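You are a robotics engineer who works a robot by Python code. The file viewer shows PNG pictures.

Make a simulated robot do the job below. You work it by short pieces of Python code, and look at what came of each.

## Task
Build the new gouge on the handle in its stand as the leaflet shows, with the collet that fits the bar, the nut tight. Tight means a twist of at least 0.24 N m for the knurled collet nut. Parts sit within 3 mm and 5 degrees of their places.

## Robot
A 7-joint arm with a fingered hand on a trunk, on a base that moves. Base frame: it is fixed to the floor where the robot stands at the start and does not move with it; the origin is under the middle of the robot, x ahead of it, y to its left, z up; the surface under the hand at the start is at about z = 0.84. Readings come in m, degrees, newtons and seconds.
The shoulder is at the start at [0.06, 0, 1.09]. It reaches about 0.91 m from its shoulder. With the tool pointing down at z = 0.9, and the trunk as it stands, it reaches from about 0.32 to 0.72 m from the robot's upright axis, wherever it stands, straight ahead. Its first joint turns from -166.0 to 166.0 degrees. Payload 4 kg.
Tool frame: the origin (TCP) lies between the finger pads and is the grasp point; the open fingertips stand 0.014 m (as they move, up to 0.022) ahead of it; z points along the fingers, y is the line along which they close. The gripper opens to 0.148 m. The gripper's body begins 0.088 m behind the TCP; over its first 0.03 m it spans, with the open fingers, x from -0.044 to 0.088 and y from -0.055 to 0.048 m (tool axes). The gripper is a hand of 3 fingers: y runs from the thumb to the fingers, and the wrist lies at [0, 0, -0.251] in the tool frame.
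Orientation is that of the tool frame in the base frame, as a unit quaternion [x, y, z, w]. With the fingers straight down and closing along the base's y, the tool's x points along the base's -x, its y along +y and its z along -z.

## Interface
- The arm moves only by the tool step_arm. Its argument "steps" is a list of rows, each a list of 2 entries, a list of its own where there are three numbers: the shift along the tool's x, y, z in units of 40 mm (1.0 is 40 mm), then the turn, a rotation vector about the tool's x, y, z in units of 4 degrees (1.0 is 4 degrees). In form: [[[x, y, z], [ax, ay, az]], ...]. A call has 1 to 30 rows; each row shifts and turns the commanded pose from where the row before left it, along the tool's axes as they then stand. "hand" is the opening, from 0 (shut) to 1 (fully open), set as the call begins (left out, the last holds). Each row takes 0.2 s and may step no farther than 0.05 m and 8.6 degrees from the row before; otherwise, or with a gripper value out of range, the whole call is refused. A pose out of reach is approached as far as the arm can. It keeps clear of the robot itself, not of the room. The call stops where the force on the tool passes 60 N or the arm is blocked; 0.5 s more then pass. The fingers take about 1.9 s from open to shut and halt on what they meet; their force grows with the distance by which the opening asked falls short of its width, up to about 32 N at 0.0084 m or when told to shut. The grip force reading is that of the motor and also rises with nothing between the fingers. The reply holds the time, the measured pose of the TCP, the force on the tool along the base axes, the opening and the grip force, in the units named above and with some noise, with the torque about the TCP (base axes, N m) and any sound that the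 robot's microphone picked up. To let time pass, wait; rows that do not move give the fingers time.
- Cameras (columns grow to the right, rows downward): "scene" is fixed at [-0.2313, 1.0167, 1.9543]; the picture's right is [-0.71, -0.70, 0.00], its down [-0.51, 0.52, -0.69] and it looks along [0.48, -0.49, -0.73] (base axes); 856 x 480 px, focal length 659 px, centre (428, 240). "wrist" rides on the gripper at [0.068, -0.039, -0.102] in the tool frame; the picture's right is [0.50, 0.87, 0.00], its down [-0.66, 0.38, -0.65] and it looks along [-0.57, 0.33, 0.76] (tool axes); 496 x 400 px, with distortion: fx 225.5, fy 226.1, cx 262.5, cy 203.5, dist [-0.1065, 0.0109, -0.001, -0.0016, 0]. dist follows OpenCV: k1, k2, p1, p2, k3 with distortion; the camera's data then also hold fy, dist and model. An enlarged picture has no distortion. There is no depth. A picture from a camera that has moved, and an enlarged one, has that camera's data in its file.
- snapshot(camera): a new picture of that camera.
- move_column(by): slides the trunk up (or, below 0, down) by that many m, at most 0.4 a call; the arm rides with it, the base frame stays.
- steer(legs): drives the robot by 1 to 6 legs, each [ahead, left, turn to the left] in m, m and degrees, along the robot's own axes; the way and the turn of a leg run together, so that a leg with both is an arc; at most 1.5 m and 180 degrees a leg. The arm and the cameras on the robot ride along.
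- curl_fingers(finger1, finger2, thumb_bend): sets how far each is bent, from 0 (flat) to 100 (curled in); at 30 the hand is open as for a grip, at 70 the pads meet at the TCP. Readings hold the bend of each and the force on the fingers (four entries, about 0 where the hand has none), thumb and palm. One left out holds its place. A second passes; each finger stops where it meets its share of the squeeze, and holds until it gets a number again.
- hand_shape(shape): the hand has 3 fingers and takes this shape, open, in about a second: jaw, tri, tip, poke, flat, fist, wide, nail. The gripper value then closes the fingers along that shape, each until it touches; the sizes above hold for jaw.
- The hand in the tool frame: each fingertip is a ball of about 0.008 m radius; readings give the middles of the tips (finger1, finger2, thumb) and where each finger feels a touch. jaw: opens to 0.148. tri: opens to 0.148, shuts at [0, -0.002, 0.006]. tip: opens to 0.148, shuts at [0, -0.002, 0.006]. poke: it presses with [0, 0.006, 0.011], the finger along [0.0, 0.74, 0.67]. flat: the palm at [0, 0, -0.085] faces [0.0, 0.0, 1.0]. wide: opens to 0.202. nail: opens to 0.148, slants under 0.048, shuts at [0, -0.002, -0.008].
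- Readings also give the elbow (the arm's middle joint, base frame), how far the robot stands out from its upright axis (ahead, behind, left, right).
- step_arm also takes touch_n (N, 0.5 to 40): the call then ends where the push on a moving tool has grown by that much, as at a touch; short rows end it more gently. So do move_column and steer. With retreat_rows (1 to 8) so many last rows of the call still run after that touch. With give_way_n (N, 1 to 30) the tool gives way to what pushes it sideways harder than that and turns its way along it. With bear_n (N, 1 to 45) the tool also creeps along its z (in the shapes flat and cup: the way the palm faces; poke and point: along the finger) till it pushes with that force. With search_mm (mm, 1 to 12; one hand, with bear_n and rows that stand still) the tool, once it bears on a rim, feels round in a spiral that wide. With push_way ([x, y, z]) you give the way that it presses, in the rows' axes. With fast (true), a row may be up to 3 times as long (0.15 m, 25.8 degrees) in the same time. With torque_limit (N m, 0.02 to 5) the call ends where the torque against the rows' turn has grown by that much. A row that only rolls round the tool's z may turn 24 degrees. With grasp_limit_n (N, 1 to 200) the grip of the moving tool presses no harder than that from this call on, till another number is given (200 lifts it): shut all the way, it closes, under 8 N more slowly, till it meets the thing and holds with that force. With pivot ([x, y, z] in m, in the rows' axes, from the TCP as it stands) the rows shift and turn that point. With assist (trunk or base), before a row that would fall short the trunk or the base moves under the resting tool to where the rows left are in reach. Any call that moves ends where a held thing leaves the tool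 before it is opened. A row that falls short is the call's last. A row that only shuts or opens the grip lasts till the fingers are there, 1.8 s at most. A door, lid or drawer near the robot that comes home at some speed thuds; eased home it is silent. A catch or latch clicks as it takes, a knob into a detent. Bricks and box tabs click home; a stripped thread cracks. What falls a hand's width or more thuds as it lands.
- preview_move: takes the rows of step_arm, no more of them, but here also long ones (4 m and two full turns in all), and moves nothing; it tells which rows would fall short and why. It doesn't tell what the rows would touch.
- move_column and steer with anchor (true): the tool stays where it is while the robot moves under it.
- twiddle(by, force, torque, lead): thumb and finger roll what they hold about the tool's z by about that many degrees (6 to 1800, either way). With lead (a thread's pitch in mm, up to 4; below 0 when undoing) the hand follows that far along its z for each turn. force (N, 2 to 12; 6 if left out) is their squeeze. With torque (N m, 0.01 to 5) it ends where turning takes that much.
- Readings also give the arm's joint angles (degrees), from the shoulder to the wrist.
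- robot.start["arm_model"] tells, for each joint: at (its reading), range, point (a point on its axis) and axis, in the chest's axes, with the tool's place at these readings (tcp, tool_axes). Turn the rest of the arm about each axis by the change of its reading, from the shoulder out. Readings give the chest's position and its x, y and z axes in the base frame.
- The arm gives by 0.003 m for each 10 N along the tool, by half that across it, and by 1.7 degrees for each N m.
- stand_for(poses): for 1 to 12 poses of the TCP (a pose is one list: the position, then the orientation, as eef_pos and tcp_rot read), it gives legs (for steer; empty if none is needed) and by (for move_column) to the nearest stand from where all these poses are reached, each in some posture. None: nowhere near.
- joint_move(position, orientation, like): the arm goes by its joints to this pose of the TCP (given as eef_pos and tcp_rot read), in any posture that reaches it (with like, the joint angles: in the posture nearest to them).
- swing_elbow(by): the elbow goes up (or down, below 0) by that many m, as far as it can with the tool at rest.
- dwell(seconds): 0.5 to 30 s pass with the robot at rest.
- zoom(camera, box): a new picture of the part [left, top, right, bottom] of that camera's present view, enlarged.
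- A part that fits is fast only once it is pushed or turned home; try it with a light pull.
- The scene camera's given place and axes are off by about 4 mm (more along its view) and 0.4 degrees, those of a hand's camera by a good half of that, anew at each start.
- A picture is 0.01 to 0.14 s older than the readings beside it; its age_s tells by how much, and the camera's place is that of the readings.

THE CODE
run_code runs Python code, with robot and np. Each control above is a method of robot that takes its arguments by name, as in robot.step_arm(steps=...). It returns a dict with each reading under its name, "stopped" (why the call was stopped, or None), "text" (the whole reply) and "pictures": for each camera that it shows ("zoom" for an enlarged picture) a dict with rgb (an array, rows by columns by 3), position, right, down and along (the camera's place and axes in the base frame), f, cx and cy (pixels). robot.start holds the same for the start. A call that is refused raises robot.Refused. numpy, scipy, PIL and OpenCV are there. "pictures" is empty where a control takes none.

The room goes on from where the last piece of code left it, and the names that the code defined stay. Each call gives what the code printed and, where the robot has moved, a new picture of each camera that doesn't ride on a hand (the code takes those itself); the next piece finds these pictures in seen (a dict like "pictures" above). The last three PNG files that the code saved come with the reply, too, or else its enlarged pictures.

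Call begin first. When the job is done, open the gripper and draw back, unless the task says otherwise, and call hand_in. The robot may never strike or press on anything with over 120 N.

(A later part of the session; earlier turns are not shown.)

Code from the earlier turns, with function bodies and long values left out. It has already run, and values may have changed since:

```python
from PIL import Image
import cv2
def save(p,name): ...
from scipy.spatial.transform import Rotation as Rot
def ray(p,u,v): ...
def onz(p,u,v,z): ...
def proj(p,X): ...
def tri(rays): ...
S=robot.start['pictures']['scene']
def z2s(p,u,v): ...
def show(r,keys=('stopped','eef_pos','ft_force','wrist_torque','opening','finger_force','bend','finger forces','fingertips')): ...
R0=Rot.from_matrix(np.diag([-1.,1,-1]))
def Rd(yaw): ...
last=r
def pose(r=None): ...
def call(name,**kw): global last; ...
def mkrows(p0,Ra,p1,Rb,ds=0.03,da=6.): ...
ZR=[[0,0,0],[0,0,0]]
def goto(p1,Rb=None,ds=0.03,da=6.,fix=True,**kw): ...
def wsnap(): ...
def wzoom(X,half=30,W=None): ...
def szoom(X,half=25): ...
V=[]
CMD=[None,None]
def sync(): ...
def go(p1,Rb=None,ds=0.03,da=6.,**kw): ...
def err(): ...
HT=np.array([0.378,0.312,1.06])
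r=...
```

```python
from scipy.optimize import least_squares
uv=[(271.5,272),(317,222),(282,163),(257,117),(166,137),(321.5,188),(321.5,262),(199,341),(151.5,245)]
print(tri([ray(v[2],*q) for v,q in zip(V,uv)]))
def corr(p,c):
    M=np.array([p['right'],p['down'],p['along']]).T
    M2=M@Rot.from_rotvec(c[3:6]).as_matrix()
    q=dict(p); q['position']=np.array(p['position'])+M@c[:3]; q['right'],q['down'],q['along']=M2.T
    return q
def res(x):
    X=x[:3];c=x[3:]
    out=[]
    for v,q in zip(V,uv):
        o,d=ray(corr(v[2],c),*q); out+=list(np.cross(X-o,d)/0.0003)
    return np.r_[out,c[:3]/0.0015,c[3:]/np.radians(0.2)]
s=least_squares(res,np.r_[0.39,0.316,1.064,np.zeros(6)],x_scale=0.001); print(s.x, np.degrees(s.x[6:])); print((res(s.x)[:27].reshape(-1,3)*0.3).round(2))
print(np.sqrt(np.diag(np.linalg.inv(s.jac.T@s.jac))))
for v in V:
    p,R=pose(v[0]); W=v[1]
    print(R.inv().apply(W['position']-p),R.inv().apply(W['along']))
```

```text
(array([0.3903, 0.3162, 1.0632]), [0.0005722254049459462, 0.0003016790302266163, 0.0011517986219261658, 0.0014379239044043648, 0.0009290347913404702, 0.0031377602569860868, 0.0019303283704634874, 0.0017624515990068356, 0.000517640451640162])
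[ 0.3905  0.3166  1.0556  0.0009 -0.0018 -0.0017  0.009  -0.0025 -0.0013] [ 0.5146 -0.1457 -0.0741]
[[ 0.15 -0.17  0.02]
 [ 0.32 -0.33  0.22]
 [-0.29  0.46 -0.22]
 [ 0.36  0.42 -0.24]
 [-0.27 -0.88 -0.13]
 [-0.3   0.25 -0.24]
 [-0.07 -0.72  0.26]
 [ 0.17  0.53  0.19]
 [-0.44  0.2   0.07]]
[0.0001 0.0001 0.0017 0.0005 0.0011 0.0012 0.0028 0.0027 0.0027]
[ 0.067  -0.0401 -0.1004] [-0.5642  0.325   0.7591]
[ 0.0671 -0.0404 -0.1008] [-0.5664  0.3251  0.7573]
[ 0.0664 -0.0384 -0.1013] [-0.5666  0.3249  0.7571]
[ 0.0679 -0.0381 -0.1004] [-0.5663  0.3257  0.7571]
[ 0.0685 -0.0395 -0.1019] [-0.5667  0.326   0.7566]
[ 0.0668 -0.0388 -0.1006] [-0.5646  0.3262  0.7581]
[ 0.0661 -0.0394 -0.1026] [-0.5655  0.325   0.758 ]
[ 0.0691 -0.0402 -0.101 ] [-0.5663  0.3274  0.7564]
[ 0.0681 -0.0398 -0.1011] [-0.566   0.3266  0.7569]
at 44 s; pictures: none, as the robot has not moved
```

```python
for i in range(5):
    r=call('dwell',seconds=0.5); q=robot.snapshot(camera='wrist'); W=q['pictures']['wrist']
    print(r['eef_pos'],r['tcp_rot'],W['position'],W['along'],r.get('mean force'),r['wrist_torque'], q.get('eef_pos'))
print(q['text']); print(r['text'])
for v in V: print(v[1]['position'],v[2]['position'],v[1]['along'],v[2]['along'])
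```

```text
[0.38, 0.3098, 1.0991] [-0.464, 0.886, -0.002, 0.002] [0.3733 0.2313 1.2003] [ 0.0582  0.65   -0.7577] [0.1, 0.54, -0.21] [0.02, 0.01, -0.02] None
[0.38, 0.3098, 1.0991] [-0.464, 0.886, -0.002, 0.002] [0.3733 0.2313 1.2003] [ 0.0582  0.65   -0.7577] [0.01, 0.32, -0.26] [0.0, 0.0, 0.0] None
[0.38, 0.3098, 1.0991] [-0.464, 0.886, -0.002, 0.002] [0.3733 0.2313 1.2003] [ 0.0582  0.65   -0.7577] [0.37, 0.15, -0.06] [0.01, 0.01, 0.02] None
[0.38, 0.3098, 1.0991] [-0.464, 0.886, -0.002, 0.002] [0.3733 0.2313 1.2003] [ 0.0583  0.65   -0.7577] [0.02, -0.21, 0.36] [-0.01, -0.02, 0.02] None
[0.38, 0.3098, 1.0991] [-0.464, 0.886, -0.002, 0.002] [0.3733 0.2313 1.2003] [ 0.0582  0.65   -0.7577] [-0.38, 0.09, 0.64] [-0.03, -0.02, -0.03] None
taken
time_s: 46.4
eef_pos: [0.38, 0.3098, 1.0991]
tcp_rot: [-0.464, 0.886, -0.002, 0.002]
ft_force: [0.2, 0.0, -0.4]
mean force: [-0.38, 0.09, 0.64]
wrist_torque: [-0.03, -0.02, -0.03]
opening: 0.148
finger_force: 0.0
shape: jaw
bend: [30.0, 30.0, 30.0]
finger forces: [0.1, 0.0, 0.0, 0.0, 0.0, 0.1]
fingertips: [[0.0703, 0.0415, 0.0061], [-0.071, 0.0407, 0.0059], [-0.0005, -0.0824, 0.0056]]
joint angles: [7.2, 5.2, 10.0, 103.9, -1.2, 70.5, -142.1]
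elbow: [0.0605, 0.296, 1.4226]
trunk travel left (down, up): [-0.525, 0.065]
robot x, y, heading: [-0.0669, 0.2981, 0.2]
stands out: [0.526, 0.316, 0.342, 0.297]
chest position: [-0.066, 0.2962, 1.0893]
chest axes: [[1.0, 0.0009, 0.0], [-0.0009, 1.0, -0.0001], [0.0, 0.0001, 1.0]]
[0.3183 0.2687 1.2121] [0.3183 0.2687 1.2121] [ 0.562   0.3276 -0.7596] [ 0.562   0.3276 -0.7596]
[0.3174 0.3464 1.2117] [0.3174 0.3464 1.2117] [ 0.5671 -0.3239 -0.7573] [ 0.5671 -0.3239 -0.7573]
[0.3842 0.3855 1.2116] [0.3842 0.3855 1.2116] [-0.004  -0.6526 -0.7576] [-0.004  -0.6526 -0.7576]
[0.4449 0.3511 1.2015] [0.4449 0.3511 1.2015] [-0.5617 -0.3257 -0.7605] [-0.5617 -0.3257 -0.7605]
[0.4517 0.2771 1.2007] [0.4517 0.2771 1.2007] [-0.5886  0.2774 -0.7593] [-0.5886  0.2774 -0.7593]
[0.3295 0.389  1.2103] [0.3295 0.389  1.2103] [ 0.0108 -0.6563 -0.7543] [ 0.0108 -0.6563 -0.7543]
[0.3105 0.3978 1.2613] [0.3105 0.3978 1.2613] [ 0.5733 -0.3236 -0.7527] [ 0.5733 -0.3236 -0.7527]
[0.3631 0.2709 1.2103] [0.3631 0.2709 1.2103] [ 0.5695  0.3297 -0.753 ] [ 0.5695  0.3297 -0.753 ]
[0.3733 0.2313 1.2003] [0.3733 0.2313 1.2003] [ 0.058   0.65   -0.7577] [ 0.058   0.65   -0.7577]
at 46 s; pictures: scene
```

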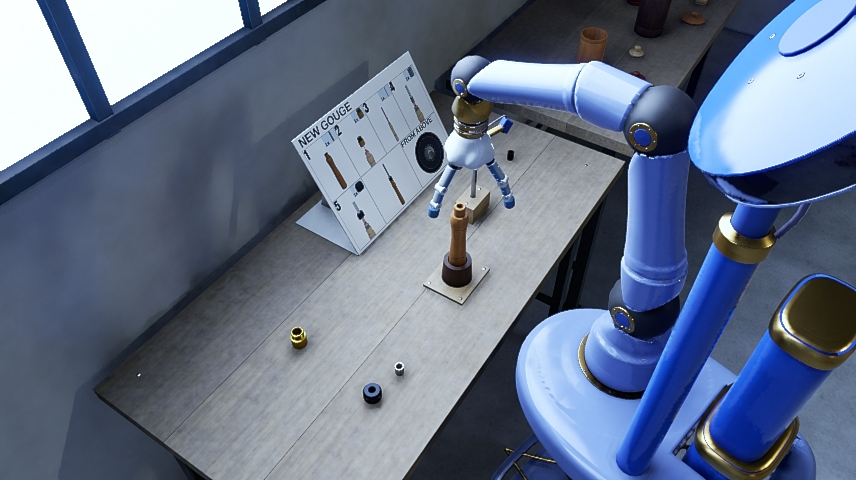

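```python
# mount from views
Ms=[];ts=[]
for v in V:
    p,R=pose(v[0]); W=v[1]
    M=Rot.from_matrix(np.array([W['right'],W['down'],W['along']]).T)
    Ms.append((R.inv()*M).as_quat()); ts.append(R.inv().apply(W['position']-p))
MNT=Rot.from_quat(Ms).mean(); TM=np.mean(ts,0); print(MNT.as_matrix(),TM)
def cpose(W=None):
    W=W or wsnap()
    R=Rot.from_matrix(np.array([W['right'],W['down'],W['along']]).T)*MNT.inv()
    return np.array(W['position'])-R.apply(TM),R
go([0.39,0.32,1.13],Rd(0))
for i in range(10):
    r=go(CMD[0]+[0.002,0.004,0]); r=call('dwell',seconds=0.5)
    pc,Rc=cpose(); p,R=pose()
    print((p-CMD[0])*1000,(pc-CMD[0])*1000,np.degrees((R*CMD[1].inv()).as_rotvec()).round(2),np.degrees((Rc*CMD[1].inv()).as_rotvec()).round(2))
```

```text
[[ 0.5    -0.6556 -0.5659]
 [ 0.866   0.3793  0.3258]
 [ 0.001  -0.6529  0.7574]] [ 0.0674 -0.0394 -0.1011]
[ 0.5 -0.8  1.3] [ 0.4605 -0.5907  1.6509] [-0.34 -0.23  0.34] [-0.13 -0.15  0.35]
[ 0.2 -0.7  1.1] [-0.1682 -0.7134  0.9726] [-0.34 -0.23  0.34] [-0.22 -0.14  0.22]
[-1.4 -0.1  1.2] [-1.6001 -2.0644  0.5093] [-0.34 -0.23  0.34] [-0.21 -0.17  0.33]
[-0.5 -0.2  0.4] [-0.186  -3.0884  0.8042] [-0.34 -0.23  0.34] [-0.23 -0.25  0.25]
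[-1.  -1.3 -0.3] [-0.0672 -2.3958  1.025 ] [-0.34 -0.23  0.34] [-0.15 -0.22  0.29]
[ 0.8 -1.   0.4] [-1.015  -3.2705  0.1638] [-0.34 -0.23  0.34] [-0.22 -0.22  0.34]
[ 0.7 -1.  -0.1] [ 0.8882 -2.3866  0.2937] [-0.34 -0.23  0.34] [-0.24 -0.34  0.35]
[ 0.8 -0.9  0.4] [-0.4722 -1.5394  1.3768] [-0.34 -0.23  0.34] [-0.15 -0.19  0.34]
[ 0.6 -2.4  0.2] [-0.5519 -2.748  -0.4571] [-0.34 -0.23  0.34] [-0.21 -0.28  0.25]
[-0.3 -0.6  1. ] [-1.0488 -2.2855  0.7023] [-0.34 -0.11  0.34] [-0.19 -0.23  0.28]
at 59 s; pictures: scene
```

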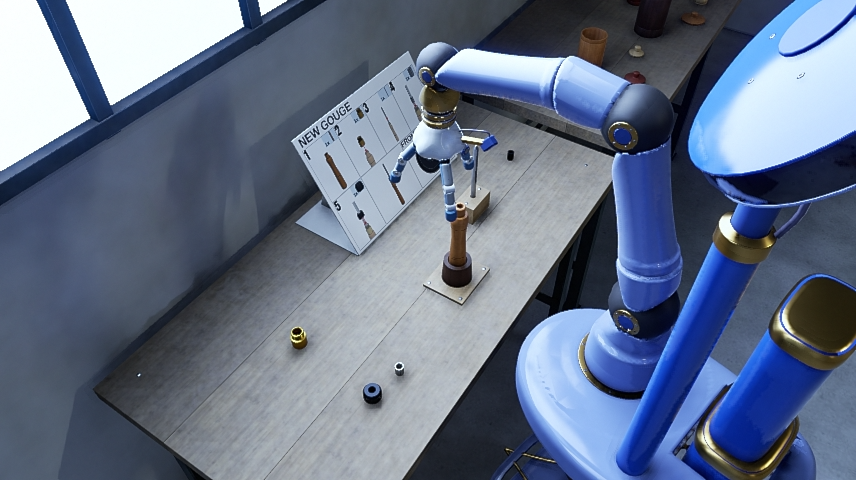

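```python
CC=s.x[3:].copy(); HX=s.x[:3].copy()
def blend(g=0.35,gr=0.5,cam=True):
    p,R=pose()
    if cam:
        pc,Rc=cpose(); p=(p+pc)/2; R=Rot.concatenate([R,Rc]).mean()
    CMD[0]=CMD[0]+g*(p-CMD[0]); CMD[1]=Rot.from_rotvec(gr*(R*CMD[1].inv()).as_rotvec())*CMD[1]
def gob(p,Rb=None,**kw):
    r=go(p,Rb,**kw)
    if not r['stopped']:
        call('step_arm',steps=[ZR]); blend()
    return r
CMD[0]=CMD[0]+np.array([-0.1,-1.5,0.6])/1000; CMD[1]=Rot.from_rotvec(np.radians([-0.25,-0.22,0.32]))*CMD[1]
gob([0.45,0.55,1.13],Rd(0))
BR=np.array([0.502,0.658,0.88])
VB=[]
for yaw in (30,-60,-150):
    r=gob([0.502,0.658,0.93],Rd(yaw)); print(err(),r['joint angles'])
    W=wsnap(); z=wzoom(BR-[0,0,0.015],36,W); VB.append((last,W,z))
Image.fromarray(np.hstack([v[2]['rgb'][:390] for v in VB])).save('b.png')
```

```text
(array([ 1.1325,  0.9031, -0.5274]), array([ 0.0726, -0.056 , -0.2084])) [-27.6, 58.9, 19.1, 49.4, -17.0, 73.9, -77.1]
(array([-0.3864,  0.6197, -0.2022]), array([-0.1147,  0.0803,  0.013 ])) [-34.3, 57.9, 3.1, 48.8, -2.8, 73.5, 6.9]
(array([-0.3982,  0.6994, -0.6512]), array([ 0.1031, -0.1031, -0.0102])) [-40.8, 57.5, -12.8, 50.5, 11.4, 72.7, 90.8]
at 71 s; pictures: scene, b.png
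```

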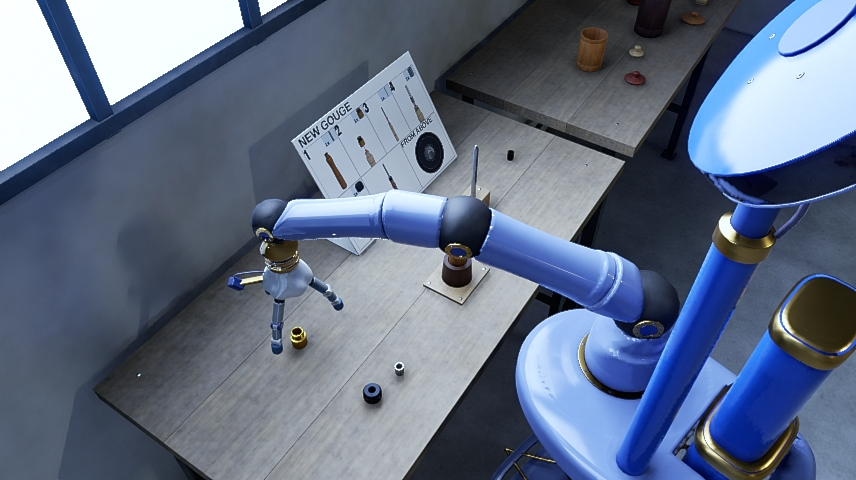

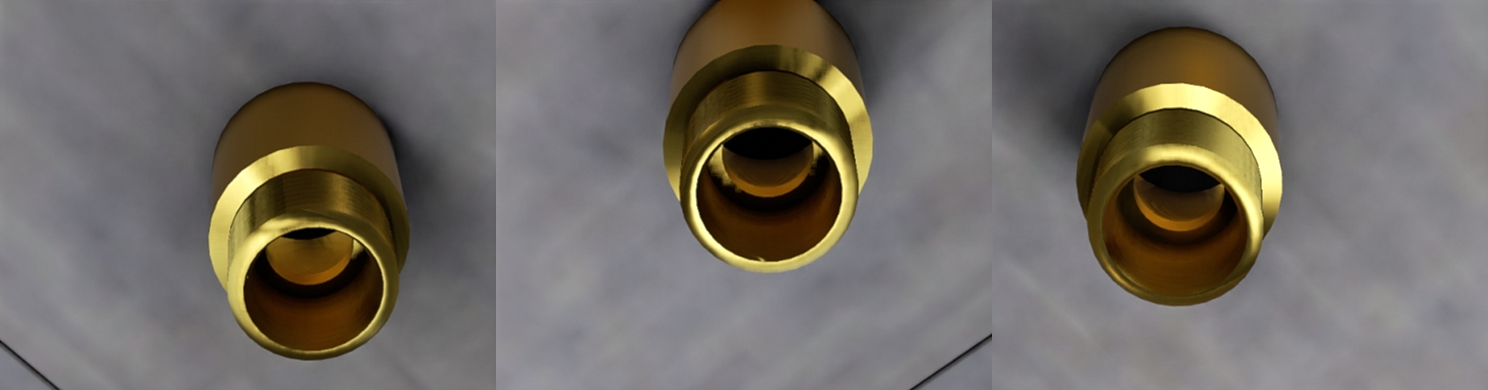

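```python
def C(p): return corr(p,CC)
X,e=tri([ray(C(v[2]),*q) for v,q in zip(VB,[(313,289),(273,195),(184,228)])]); print(X,e)
BX=X.copy()
def circ(img,p,c,r,col=(0,255,0),sc=1,ax=None):
    a=np.linspace(0,2*np.pi,48,endpoint=False)
    P=np.c_[r*np.cos(a),r*np.sin(a),0*a]
    if ax is not None: P=ax.apply(P)
    for q in P:
        u,v=(proj(p,np.array(c)+q)+0.5)*sc-0.5
        cv2.circle(img,(int(round(u)),int(round(v))),1,col,-1)
def over(p,cs,sc=2,cor=True):
    img=cv2.resize(p['rgb'],None,fx=sc,fy=sc,interpolation=cv2.INTER_CUBIC)
    q=C(p) if cor else p
    for c,r in cs: circ(img,q,c,r,sc=sc)
    return img
cs=[(X,0.0105),(X-[0,0,0.0015],0.013),(X-[0,0,0.017],0.0168),(X-[0,0,0.044],0.0168)]
a=np.hstack([over(v[2],cs)[:780,200:900] for v in VB]); Image.fromarray(a).save('a.png')
cs=[(HX,0.0082),(HX-[0,0,0.0015],0.0125),(HX-[0,0,0.024],0.0125),(HX-[0,0,0.024],0.017)]
a=np.hstack([over(v[2],cs)[:780,200:900] for v in (V[0],V[1],V[5])]); Image.fromarray(a).save('b.png')
```

```text
[0.4962 0.6665 0.8744] [0.0007207667145849592, 0.0004996765203521393, 0.0008664004512650891]
at 71 s; pictures: none, as the robot has not moved
```

```python
import os; print(os.listdir('.'))
cnt=[0]
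def out(a):
    cnt[0]+=1; Image.fromarray(np.ascontiguousarray(a)).save(f'o{cnt[0]}.png')
cs=[(X,0.0105),(X-[0,0,0.0015],0.013),(X-[0,0,0.017],0.0168),(X-[0,0,0.044],0.0168)]
out(np.hstack([over(v[2],cs)[:780,200:900] for v in VB]))
cs=[(HX,0.0082),(HX-[0,0,0.0015],0.0125),(HX-[0,0,0.024],0.0125),(HX-[0,0,0.024],0.017)]
out(np.hstack([over(v[2],cs)[:780,200:900] for v in (V[0],V[1],V[5])]))
```

```text
['now.json', '.link', '.new', 'a.png', '.mark', 'c.png', '.shown', 'printed.txt', 'pics', 'b.png']
at 71 s; pictures: none, as the robot has not moved
```

View /workdir/runs/start0/a.png

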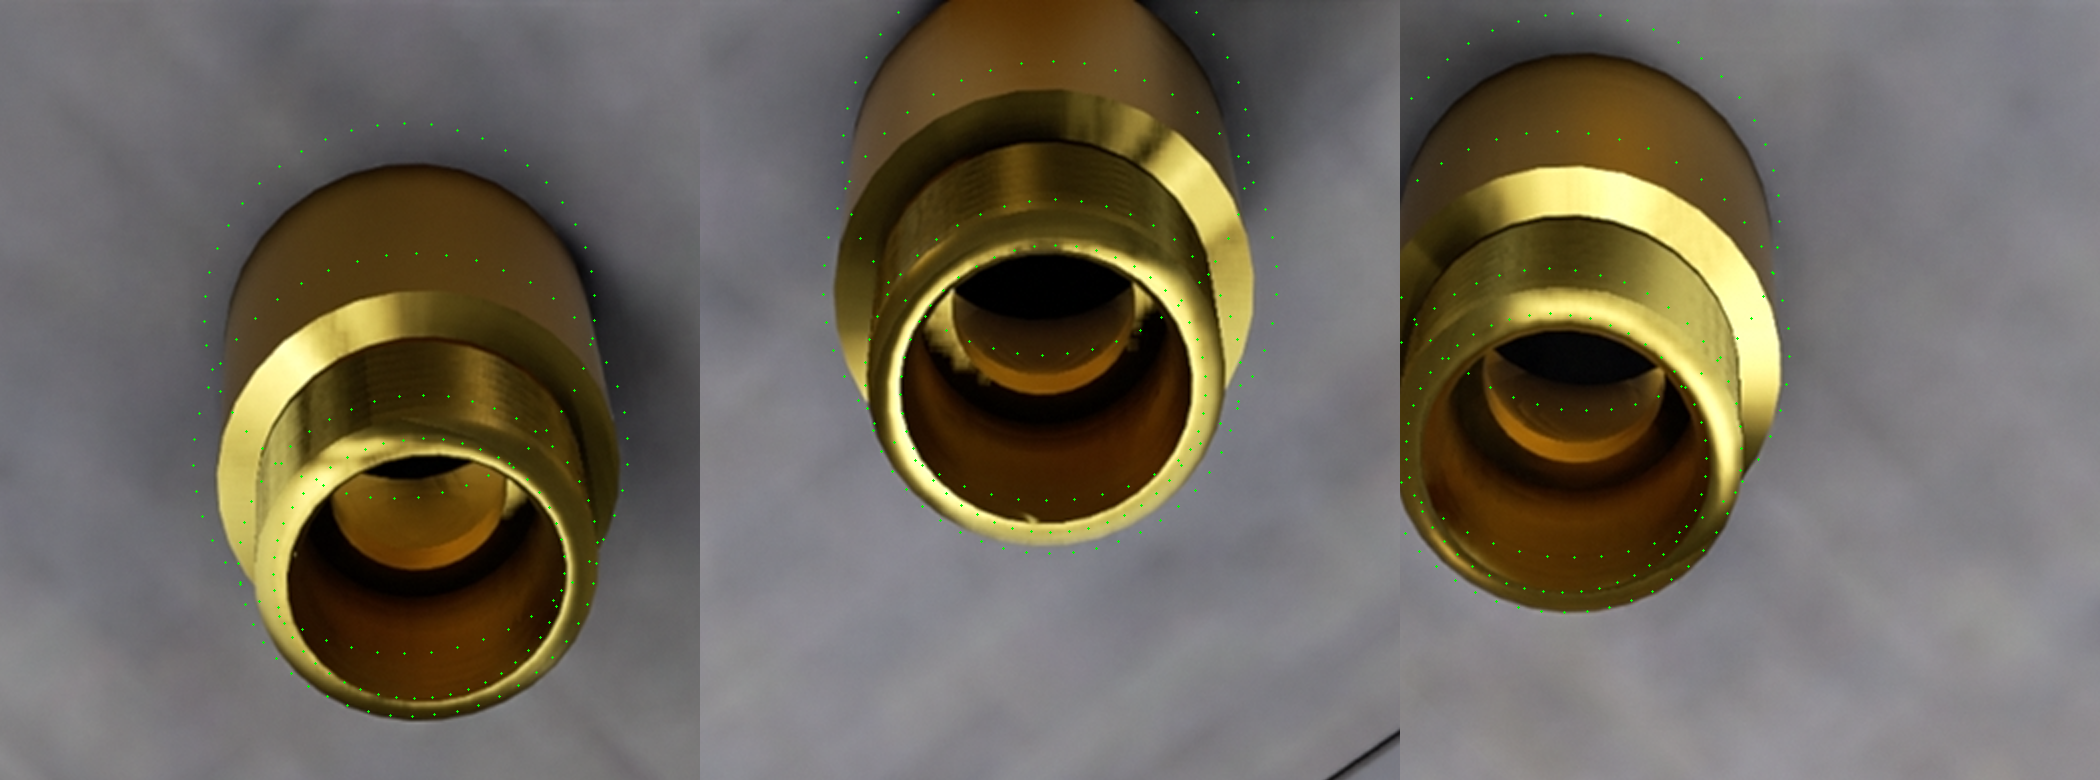

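```python
r=gob([BX[0],BX[1],0.92],Rd(-60),hand=0.42)
r=gob([BX[0],BX[1],0.868]); show(r)
W=wsnap(); z=wzoom(BX-[0,0,0.015],70,W)
r=go([BX[0],BX[1],0.842],ds=0.002,touch_n=2.5); print(r['text'])
r=call('dwell',seconds=0.6); print(r['eef_pos'],r['mean force'],cpose()[0])
out(np.hstack([W['rgb'][:390],z['rgb'][:390],wsnap()['rgb'][:390]]))
```

```text
stopped: None | eef_pos: [0.4978, 0.6694, 0.8677] | ft_force: [0.1, 0.2, 0.1] | wrist_torque: [0.02, 0.01, 0.0] | opening: 0.063 | finger_force: 0.1 | bend: [53.0, 53.0, 53.0] | finger forces: [0.2, 0.1, 0.0, 0.1, 0.0, 0.0] | fingertips: [[0.034, 0.02, 0.006], [-0.0338, 0.0196, 0.0055], [0.0003, -0.039, 0.0059]]
STOPPED stopped in row 9: the force on the tool changed by as much as was asked; the commanded pose now lies on the row's line, as far along as the tool got
time_s: 78.0
eef_pos: [0.4961, 0.6679, 0.8554]
tcp_rot: [0.5, 0.866, -0.001, -0.001]
ft_force: [0.0, 0.1, 1.0]
wrist_torque: [0.03, -0.04, -0.01]
opening: 0.0628
finger_force: 0.0
shape: jaw
bend: [53.0, 53.0, 53.0]
finger forces: [0.5, 0.5, 0.0, 0.0, 0.0, 0.1]
fingertips: [[0.0343, 0.019, 0.0063], [-0.0335, 0.0192, 0.0059], [0.0003, -0.039, 0.0059]]
touch: [[0.033, 0.0214, 0.015], [-0.0336, 0.0211, 0.0158], -]
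joint angles: [-34.9, 63.1, 3.6, 52.0, -3.6, 65.2, 8.1]
elbow: [0.253, 0.4804, 1.21]
joints allow a turn about the tool's z of: [180.0, -200.0]
trunk travel left (down, up): [-0.525, 0.065]
robot x, y, heading: [-0.0669, 0.2981, 0.2]
stands out: [0.631, 0.316, 0.445, 0.297]
chest position: [-0.0659, 0.2963, 1.0893]
chest axes: [[1.0, 0.0009, -0.0001], [-0.0009, 1.0, -0.0001], [0.0001, 0.0001, 1.0]]
stopped in row 9: the force on the tool changed by as much as was asked; the commanded pose now lies on the row's line, as far along as the tool got
[0.4961, 0.6679, 0.8554] [0.13, 0.19, 0.71] [0.4965 0.6673 0.8552]
at 79 s; pictures: scene, o3.png
```

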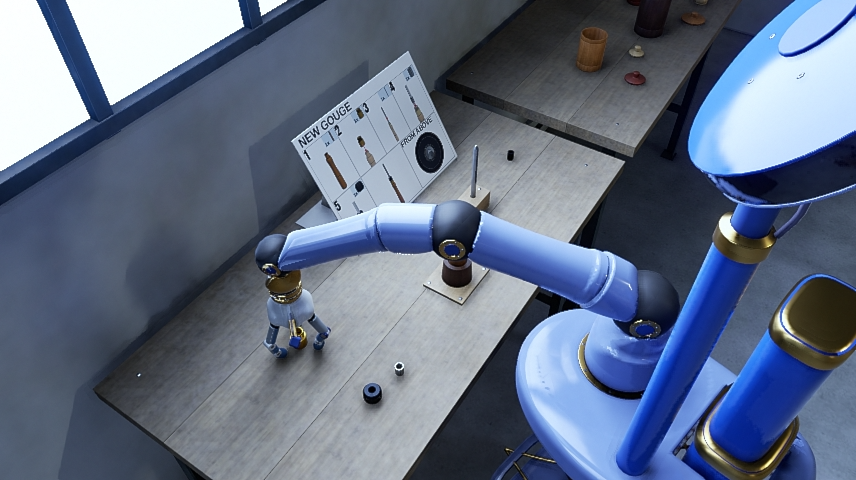

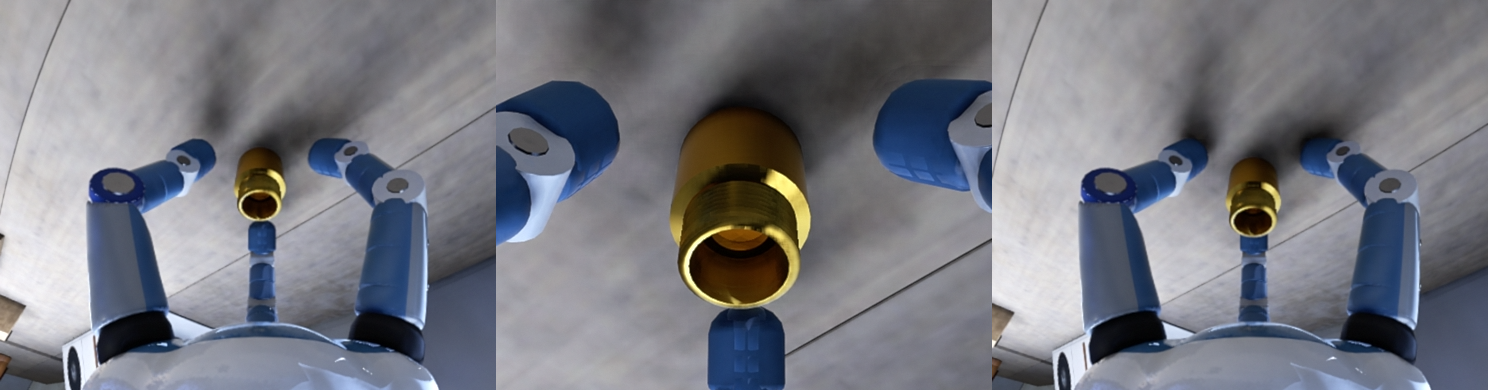

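```python
CMD[0]=np.array([BX[0],BX[1]+0.001,0.8553]); 
r=go([BX[0],BX[1],0.8625],ds=0.01); 
r=call('step_arm',steps=[ZR],hand=0.0,grasp_limit_n=20); show(r); print(r.get('touch'))
r=call('step_arm',steps=[ZR]*3); show(r)
r=go(CMD[0]+[0,0,0.03],ds=0.008); show(r)
W=wsnap(); p,R=pose(); z=wzoom(p,50,W); out(np.hstack([W['rgb'][:390],z['rgb'][:390]]))
out(szoom(p,30)['rgb'])
```

```text
stopped: None | eef_pos: [0.4952, 0.6689, 0.863] | ft_force: [0.1, -1.4, -1.2] | wrist_torque: [-0.06, 0.03, -0.01] | opening: 0.0276 | finger_force: 13.6 | bend: [64.0, 64.0, 62.0] | finger forces: [12.7, 12.9, 0.0, 0.0, 12.3, 0.0] | fingertips: [[0.0164, 0.01, 0.0046], [-0.0177, 0.0104, 0.006], [0.0011, -0.0209, 0.0047]]
[[0.0116, 0.0087, 0.0049], [-0.0134, 0.0068, 0.0061], [0.0005, -0.0159, 0.0049]]
stopped: None | eef_pos: [0.4952, 0.6689, 0.8631] | ft_force: [0.3, 0.1, -0.1] | wrist_torque: [0.03, -0.01, -0.01] | opening: 0.0276 | finger_force: 14.4 | bend: [64.0, 64.0, 62.0] | finger forces: [12.6, 12.9, 0.0, 0.1, 12.3, 0.0] | fingertips: [[0.0164, 0.01, 0.0046], [-0.0177, 0.0104, 0.006], [0.0011, -0.0209, 0.0047]]
stopped: None | eef_pos: [0.4964, 0.6665, 0.8931] | ft_force: [-0.1, 0.5, -0.8] | wrist_torque: [0.03, 0.0, 0.0] | opening: 0.0276 | finger_force: 20.1 | bend: [64.0, 64.0, 62.0] | finger forces: [16.9, 17.9, 0.0, 0.1, 17.5, 0.1] | fingertips: [[0.0159, 0.0091, 0.006], [-0.0173, 0.0089, 0.0047], [0.0011, -0.0209, 0.0047]]
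at 83 s; pictures: scene, o4.png, o5.png
```

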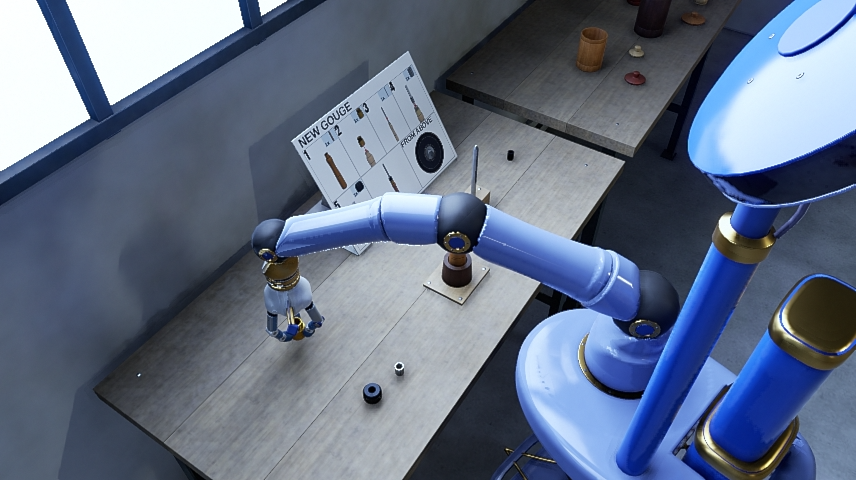

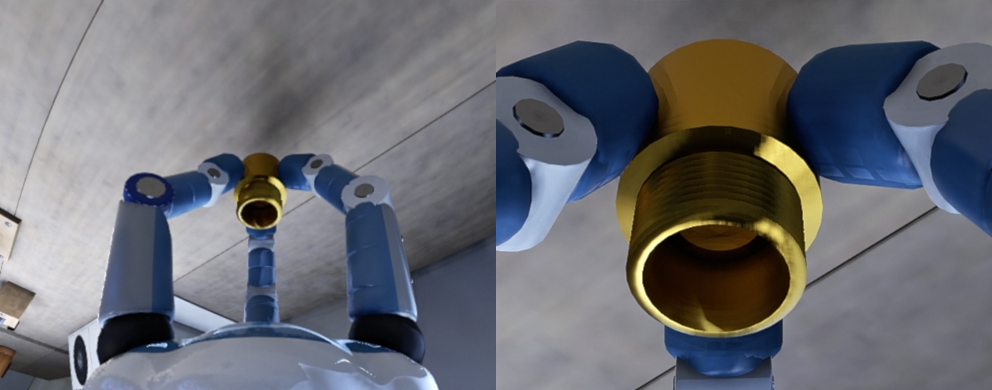

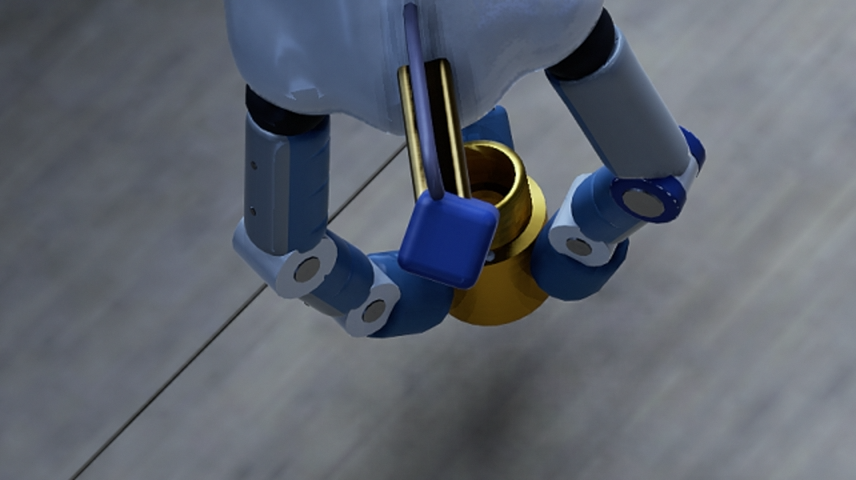

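```python
r=gob([BX[0],BX[1],1.12]); 
r=gob([HX[0],HX[1],1.12],Rd(-30)); print(err())
r=gob([HX[0],HX[1],1.105]); print(err())
r=gob([HX[0],HX[1],1.095]); print(err())
r=gob([HX[0],HX[1],1.090]); print(err()); show(r)
W=wsnap(); p,R=pose(); z=wzoom(p-[0,0,0.015],55,W)
zs=szoom(p-[0,0,0.02],25)
out(np.hstack([cv2.resize(z['rgb'],None,fx=2,fy=2,interpolation=cv2.INTER_CUBIC)[:780]]))
out(zs['rgb'])
```

```text
STOPPED stopped in row 7: the held thing left the tool; the commanded pose is now the measured one
(array([1.6432, 0.9507, 0.3683]), array([ 0.0388,  0.1605, -0.0606]))
(array([-0.7192,  0.4276, -0.1113]), array([ 0.0493,  0.1496, -0.0737]))
(array([ 0.5578, -1.2632,  1.027 ]), array([ 0.0333,  0.1274, -0.078 ]))
(array([-0.0179,  0.2165, -0.5929]), array([ 0.0135,  0.0766, -0.0676]))
stopped: None | eef_pos: [0.3903, 0.317, 1.0895] | ft_force: [-0.8, 0.4, -0.6] | wrist_torque: [0.03, -0.02, -0.02] | opening: 0.0 | finger_force: 20.2 | bend: [71.0, 71.0, 70.0] | finger forces: [0.0, 0.1, 0.0, 0.0, 0.0, 0.0] | fingertips: [[0.0051, 0.0031, 0.0057], [-0.0057, 0.0032, 0.0063], [-0.0003, -0.006, 0.0047]]
at 91 s; pictures: scene, o6.png, o7.png
```

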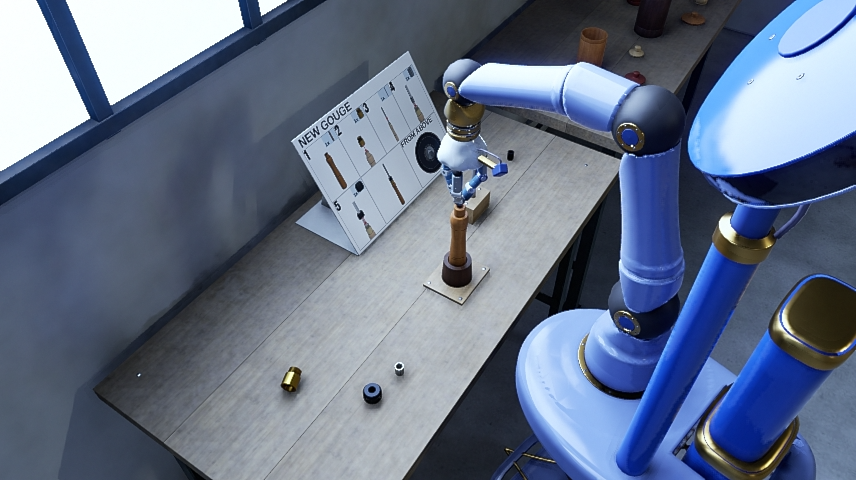

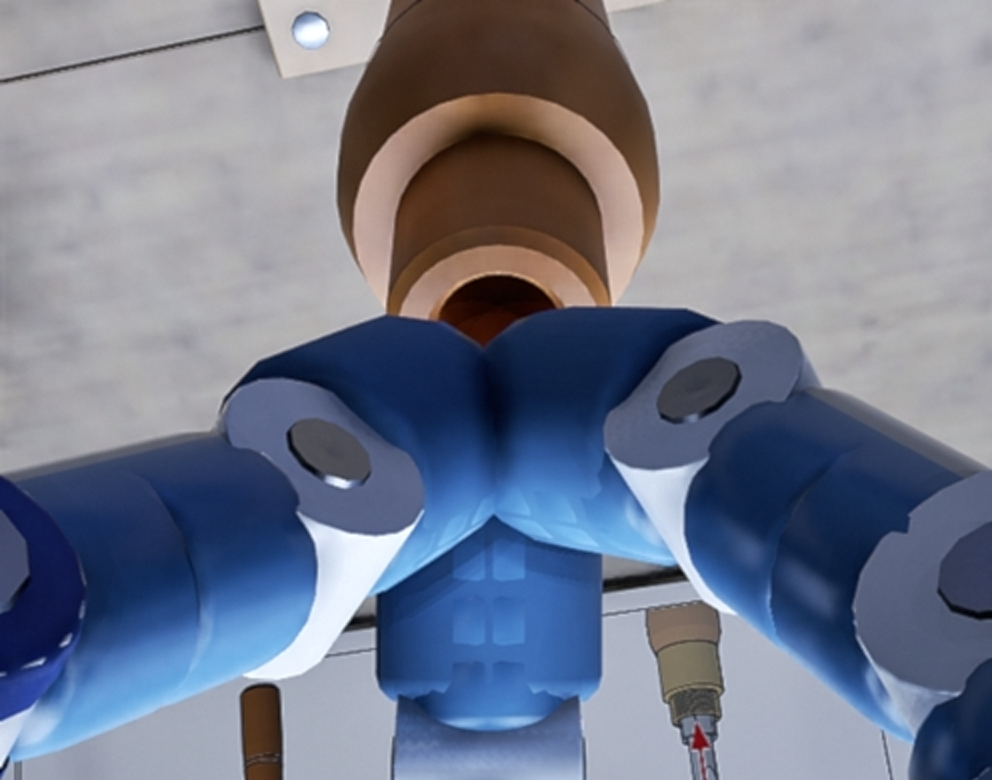

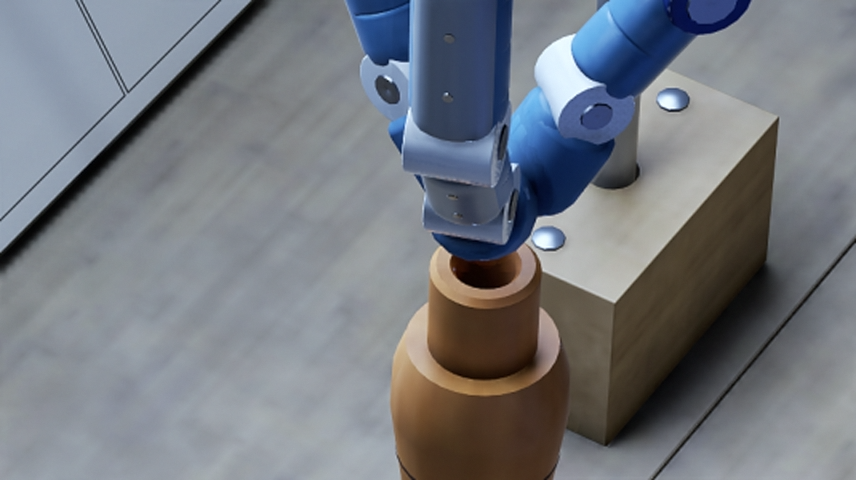

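```python
class Stop(Exception): pass
def gob(p,Rb=None,**kw):
    r=go(p,Rb,**kw)
    if r['stopped']: raise Stop(r['stopped'])
    r=call('step_arm',steps=[ZR])
    if r['stopped']: raise Stop(r['stopped'])
    blend()
    return r
A0=onz(S,291,379,0.856); print(A0)
z1=szoom(A0,25); 
gob([HX[0],HX[1],1.14],hand=1.0)
gob([A0[0],A0[1],1.14],Rd(-60))
VA=[]
for yaw in (-60,-150,20):
    r=gob([A0[0],A0[1],0.93],Rd(yaw)); print(err(),r['joint angles'])
    W=wsnap(); z=wzoom(A0,45,W); VA.append((last,W,z))
out(z1['rgb'])
out(np.hstack([v[2]['rgb'][:390] for v in VA]))
```

```text
[0.4282 0.7228 0.856 ]
(array([ 0.2312, -9.0785, -0.8897]), array([ 0.0476, -0.0735,  0.1586])) [-39.0, 51.8, 8.6, 61.5, -7.4, 67.0, 16.8]
(array([ 1.2377, -4.2554, -0.3432]), array([0.1173, 0.0596, 0.2065])) [-48.5, 53.0, -9.6, 59.3, 8.4, 68.2, 99.3]
(array([-0.4189, -1.7782, -0.283 ]), array([ 0.0703, -0.0933,  0.2159])) [-32.9, 54.7, 23.9, 58.7, -20.5, 70.1, -55.8]
at 109 s; pictures: scene, o8.png, o9.png
```

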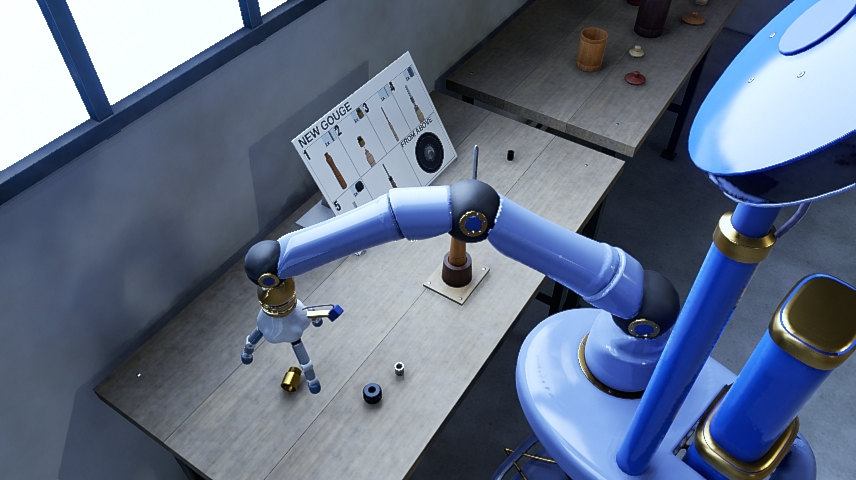

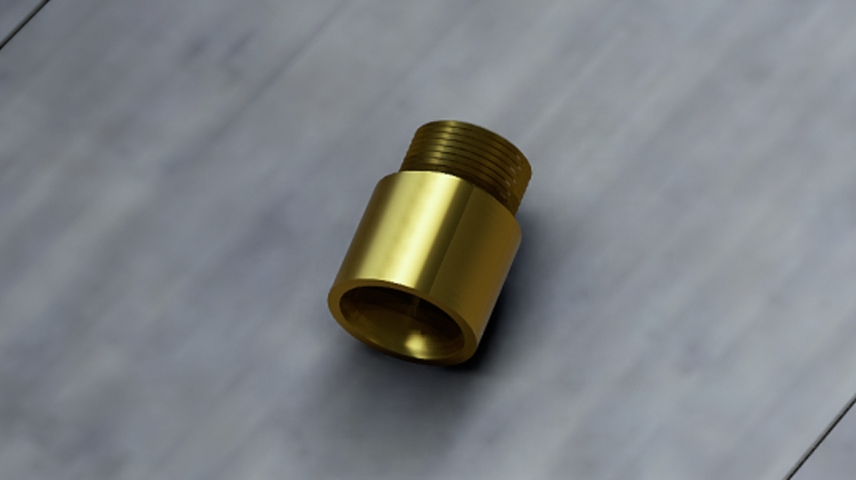

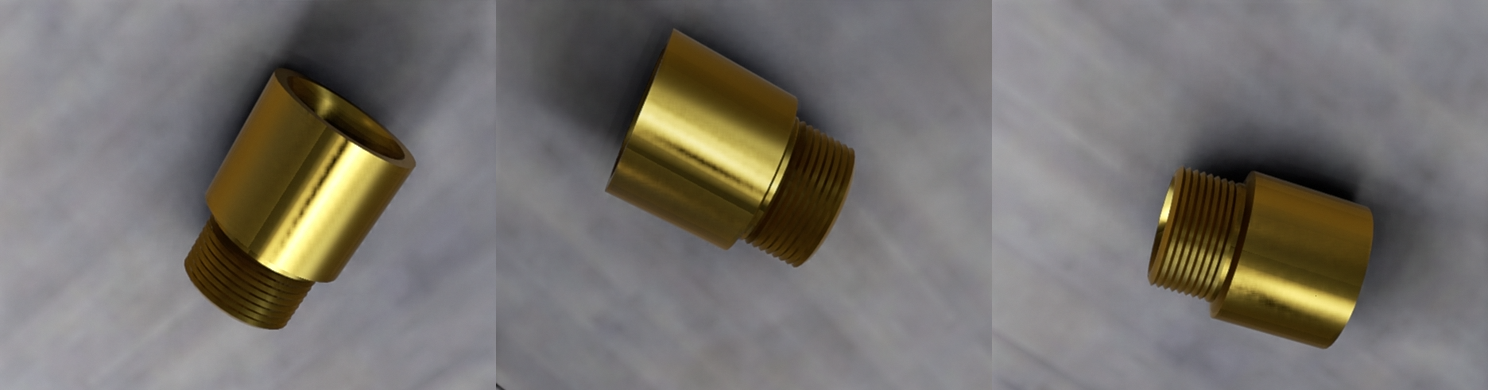

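```python
obsB=[(346,117),(143,110),(358,277)]; obsT=[(234,294),(331,208),(173,226)]
print(tri([ray(C(v[2]),*q) for v,q in zip(VA,obsB)]),tri([ray(C(v[2]),*q) for v,q in zip(VA,obsT)]))
def res2(x):
    c=x[:6];H=x[6:9];B=x[9:12];a=x[12:15];b=x[15:18];o=[]
    for vs,qs,X in ((V,uv,H),(VB,[(313,289),(273,195),(184,228)],B),(VA,obsB,a),(VA,obsT,b)):
        for v,q in zip(vs,qs):
            oo,d=ray(corr(v[2],c),*q); o+=list(np.cross(X-oo,d)/0.0006)
    return np.r_[o,c[:3]/0.0015,c[3:]/np.radians(0.2),(a[2]-0.856)/0.0005,(b[2]-0.856)/0.0005,(B[2]-0.840-np.linalg.norm(a-b))/0.001]
s2=least_squares(res2,np.r_[CC,HX,BX,0.41,0.72,0.856,0.45,0.72,0.856],x_scale=0.001); print(s2.x.reshape(-1,3),np.degrees(s2.x[3:6]),np.sqrt(np.mean(s2.fun**2)))
CC=s2.x[:6].copy(); HX=s2.x[6:9].copy(); Ab=s2.x[12:15].copy(); At=s2.x[15:18].copy()
ax=(At-Ab); print(np.linalg.norm(ax),np.degrees(np.arctan2(ax[1],ax[0])))
print(last['text'])
```

```text
(array([0.4207, 0.7489, 0.8504]), [0.0010773659783627912, 0.0009249732961963165, 0.0016721516527095249]) (array([0.4423, 0.7152, 0.8505]), [0.0010444230260054817, 0.0007318054937325765, 0.001061153809020568])
[[ 0.0006 -0.0003 -0.0034]
 [ 0.0034 -0.002  -0.001 ]
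 [ 0.3904  0.3165  1.06  ]
 [ 0.4962  0.6664  0.8791]
 [ 0.4207  0.7483  0.8559]
 [ 0.442   0.7152  0.8559]] [ 0.1926 -0.1172 -0.0583] 0.8528977385131061
0.039392100655364574 -57.252600553474046
time_s: 109.3
eef_pos: [0.4273, 0.7198, 0.9297]
tcp_rot: [-0.177, 0.984, 0.001, 0.001]
ft_force: [-0.2, 0.3, 0.3]
mean force: [0.16, -0.04, -0.15]
wrist_torque: [0.03, 0.01, 0.0]
opening: 0.1477
finger_force: 0.1
shape: jaw
bend: [30.0, 30.0, 30.0]
finger forces: [0.0, 0.0, 0.0, 0.0, 0.0, 0.0]
fingertips: [[0.0704, 0.0419, 0.0061], [-0.0706, 0.041, 0.0058], [-0.0008, -0.0819, 0.0058]]
joint angles: [-32.9, 54.7, 23.9, 58.7, -20.5, 70.1, -55.8]
elbow: [0.2338, 0.4663, 1.256]
joints allow a turn about the tool's z of: [250.0, -130.0]
trunk travel left (down, up): [-0.525, 0.065]
robot x, y, heading: [-0.0669, 0.2981, 0.2]
stands out: [0.557, 0.316, 0.498, 0.297]
chest position: [-0.066, 0.2962, 1.091]
chest axes: [[1.0, 0.0009, -0.0001], [-0.0009, 1.0, -0.0002], [0.0001, 0.0002, 1.0]]
at 109 s; pictures: none, as the robot has not moved
```

```python
def preview(path):
    p0,Ra=CMD; rows=[]
    for p,R in path:
        rows+=mkrows(p0,Ra,np.array(p,float),R,ds=1,da=90); p0,Ra=np.array(p,float),R
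    r=robot.preview_move(steps=rows); print(r['text']); return r
av=np.array([np.cos(np.radians(-57.25)),np.sin(np.radians(-57.25)),0]); Ac=Ab+av*0.013
UP=Rot.from_rotvec(np.cross(av,[0,0,1])*np.pi/2); print(UP.apply(av))
Rz=lambda a: Rot.from_euler('z',a,degrees=True)
for yaw in (-57.25,122.75):
    Rg=Rd(yaw)
    preview([([Ac[0],Ac[1],0.93],Rg),([Ac[0],Ac[1],0.863],Rg),([Ac[0],Ac[1],0.90],Rg),([0.45,0.58,0.95],Rg),([0.45,0.5,1.1],Rz(-33)*UP*Rg),([HX[0],HX[1],1.1],Rz(-33)*UP*Rg),([HX[0],HX[1],1.05],Rz(-33)*UP*Rg)])
```

```text
[ 0. -0.  1.]
every row is in reach
fingertips at the last pose, as now bent (base frame): [[0.431, 0.307, 0.978], [0.431, 0.307, 1.12], [0.308, 0.308, 1.049]]
every row is in reach
fingertips at the last pose, as now bent (base frame): [[0.349, 0.307, 1.12], [0.349, 0.307, 0.978], [0.472, 0.307, 1.049]]
at 109 s; pictures: scene
```

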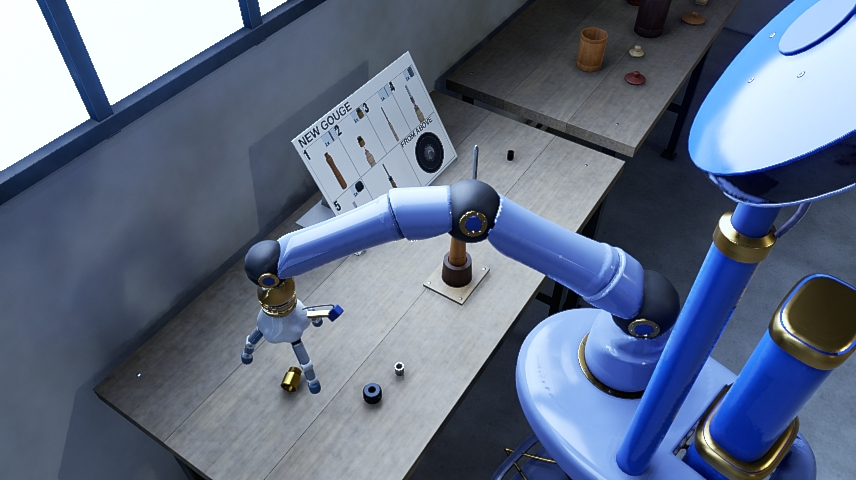

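```python
def gob(p,Rb=None,**kw):
    r=go(p,Rb,**kw)
    if r['stopped']: raise Stop(r['stopped'])
    if 'short' in r['text'] or 'reach' in r['text']: print('NOTE',r['text'].splitlines()[-1])
    r=call('step_arm',steps=[ZR])
    if r['stopped']: raise Stop(r['stopped'])
    e=np.linalg.norm(err()[0])
    if e>4: print('ERR',err())
    blend()
    return r
Rg=Rd(-57.25)
def tcp_for(X,R,off): return np.array(X)-R.apply(off)
call('step_arm',steps=[ZR],grasp_limit_n=7)
gob(tcp_for(Ac+[0,0,0.06],Rg,[0,-0.0235,0.006]),Rg)
r=call('curl_fingers',finger1=69,finger2=69,thumb_bend=43); show(r)
gob(tcp_for(Ac+[0,0,0.04],Rg,[0,-0.0235,0.006]),Rg)
gob(tcp_for(Ac+[0,0,0.03],Rg,[0,-0.0235,0.006]),Rg); print(err())
W=wsnap(); z=wzoom(Ac+[0,0,0.012],60,W); z1=z
gob(tcp_for(Ac,Rg,[0,-0.0235,0.006]),Rg,ds=0.005,touch_n=3); print(err()); show(last)
W=wsnap(); z=wzoom(Ac,60,W)
out(np.hstack([z1['rgb'][:390],z['rgb'][:390]]))
out(szoom(Ac,25)['rgb'])
```

```text
stopped: None | eef_pos: [0.4453, 0.7488, 0.9205] | ft_force: [0.3, 0.6, 0.4] | wrist_torque: [0.0, -0.02, 0.02] | opening: 0.1111 | finger_force: 0.0 | bend: [40.0, 40.0, 32.0] | finger forces: [0.0, 0.1, 0.1, 0.0, 0.0, 0.0] | fingertips: [[0.0552, 0.0319, 0.0114], [-0.0549, 0.0316, 0.0107], [0.0001, -0.0826, 0.0055]]
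(array([ 0.02  , -1.525 , -0.6947]), array([-0.0437,  0.1778,  0.0064]))
(array([-1.2997, -0.5863,  0.5284]), array([-0.1681, -0.1009,  0.1032]))
stopped: None | eef_pos: [0.4458, 0.7491, 0.8625] | ft_force: [-0.4, -0.2, -0.3] | wrist_torque: [-0.01, -0.01, 0.0] | opening: 0.0485 | finger_force: 0.0 | bend: [69.0, 69.0, 44.0] | finger forces: [0.0, 0.0, 0.0, 0.0, 0.0, 0.1] | fingertips: [[0.0091, 0.0053, 0.006], [-0.0096, 0.0052, 0.0062], [0.0, -0.0582, 0.0062]]
at 119 s; pictures: scene, o10.png, o11.png
```

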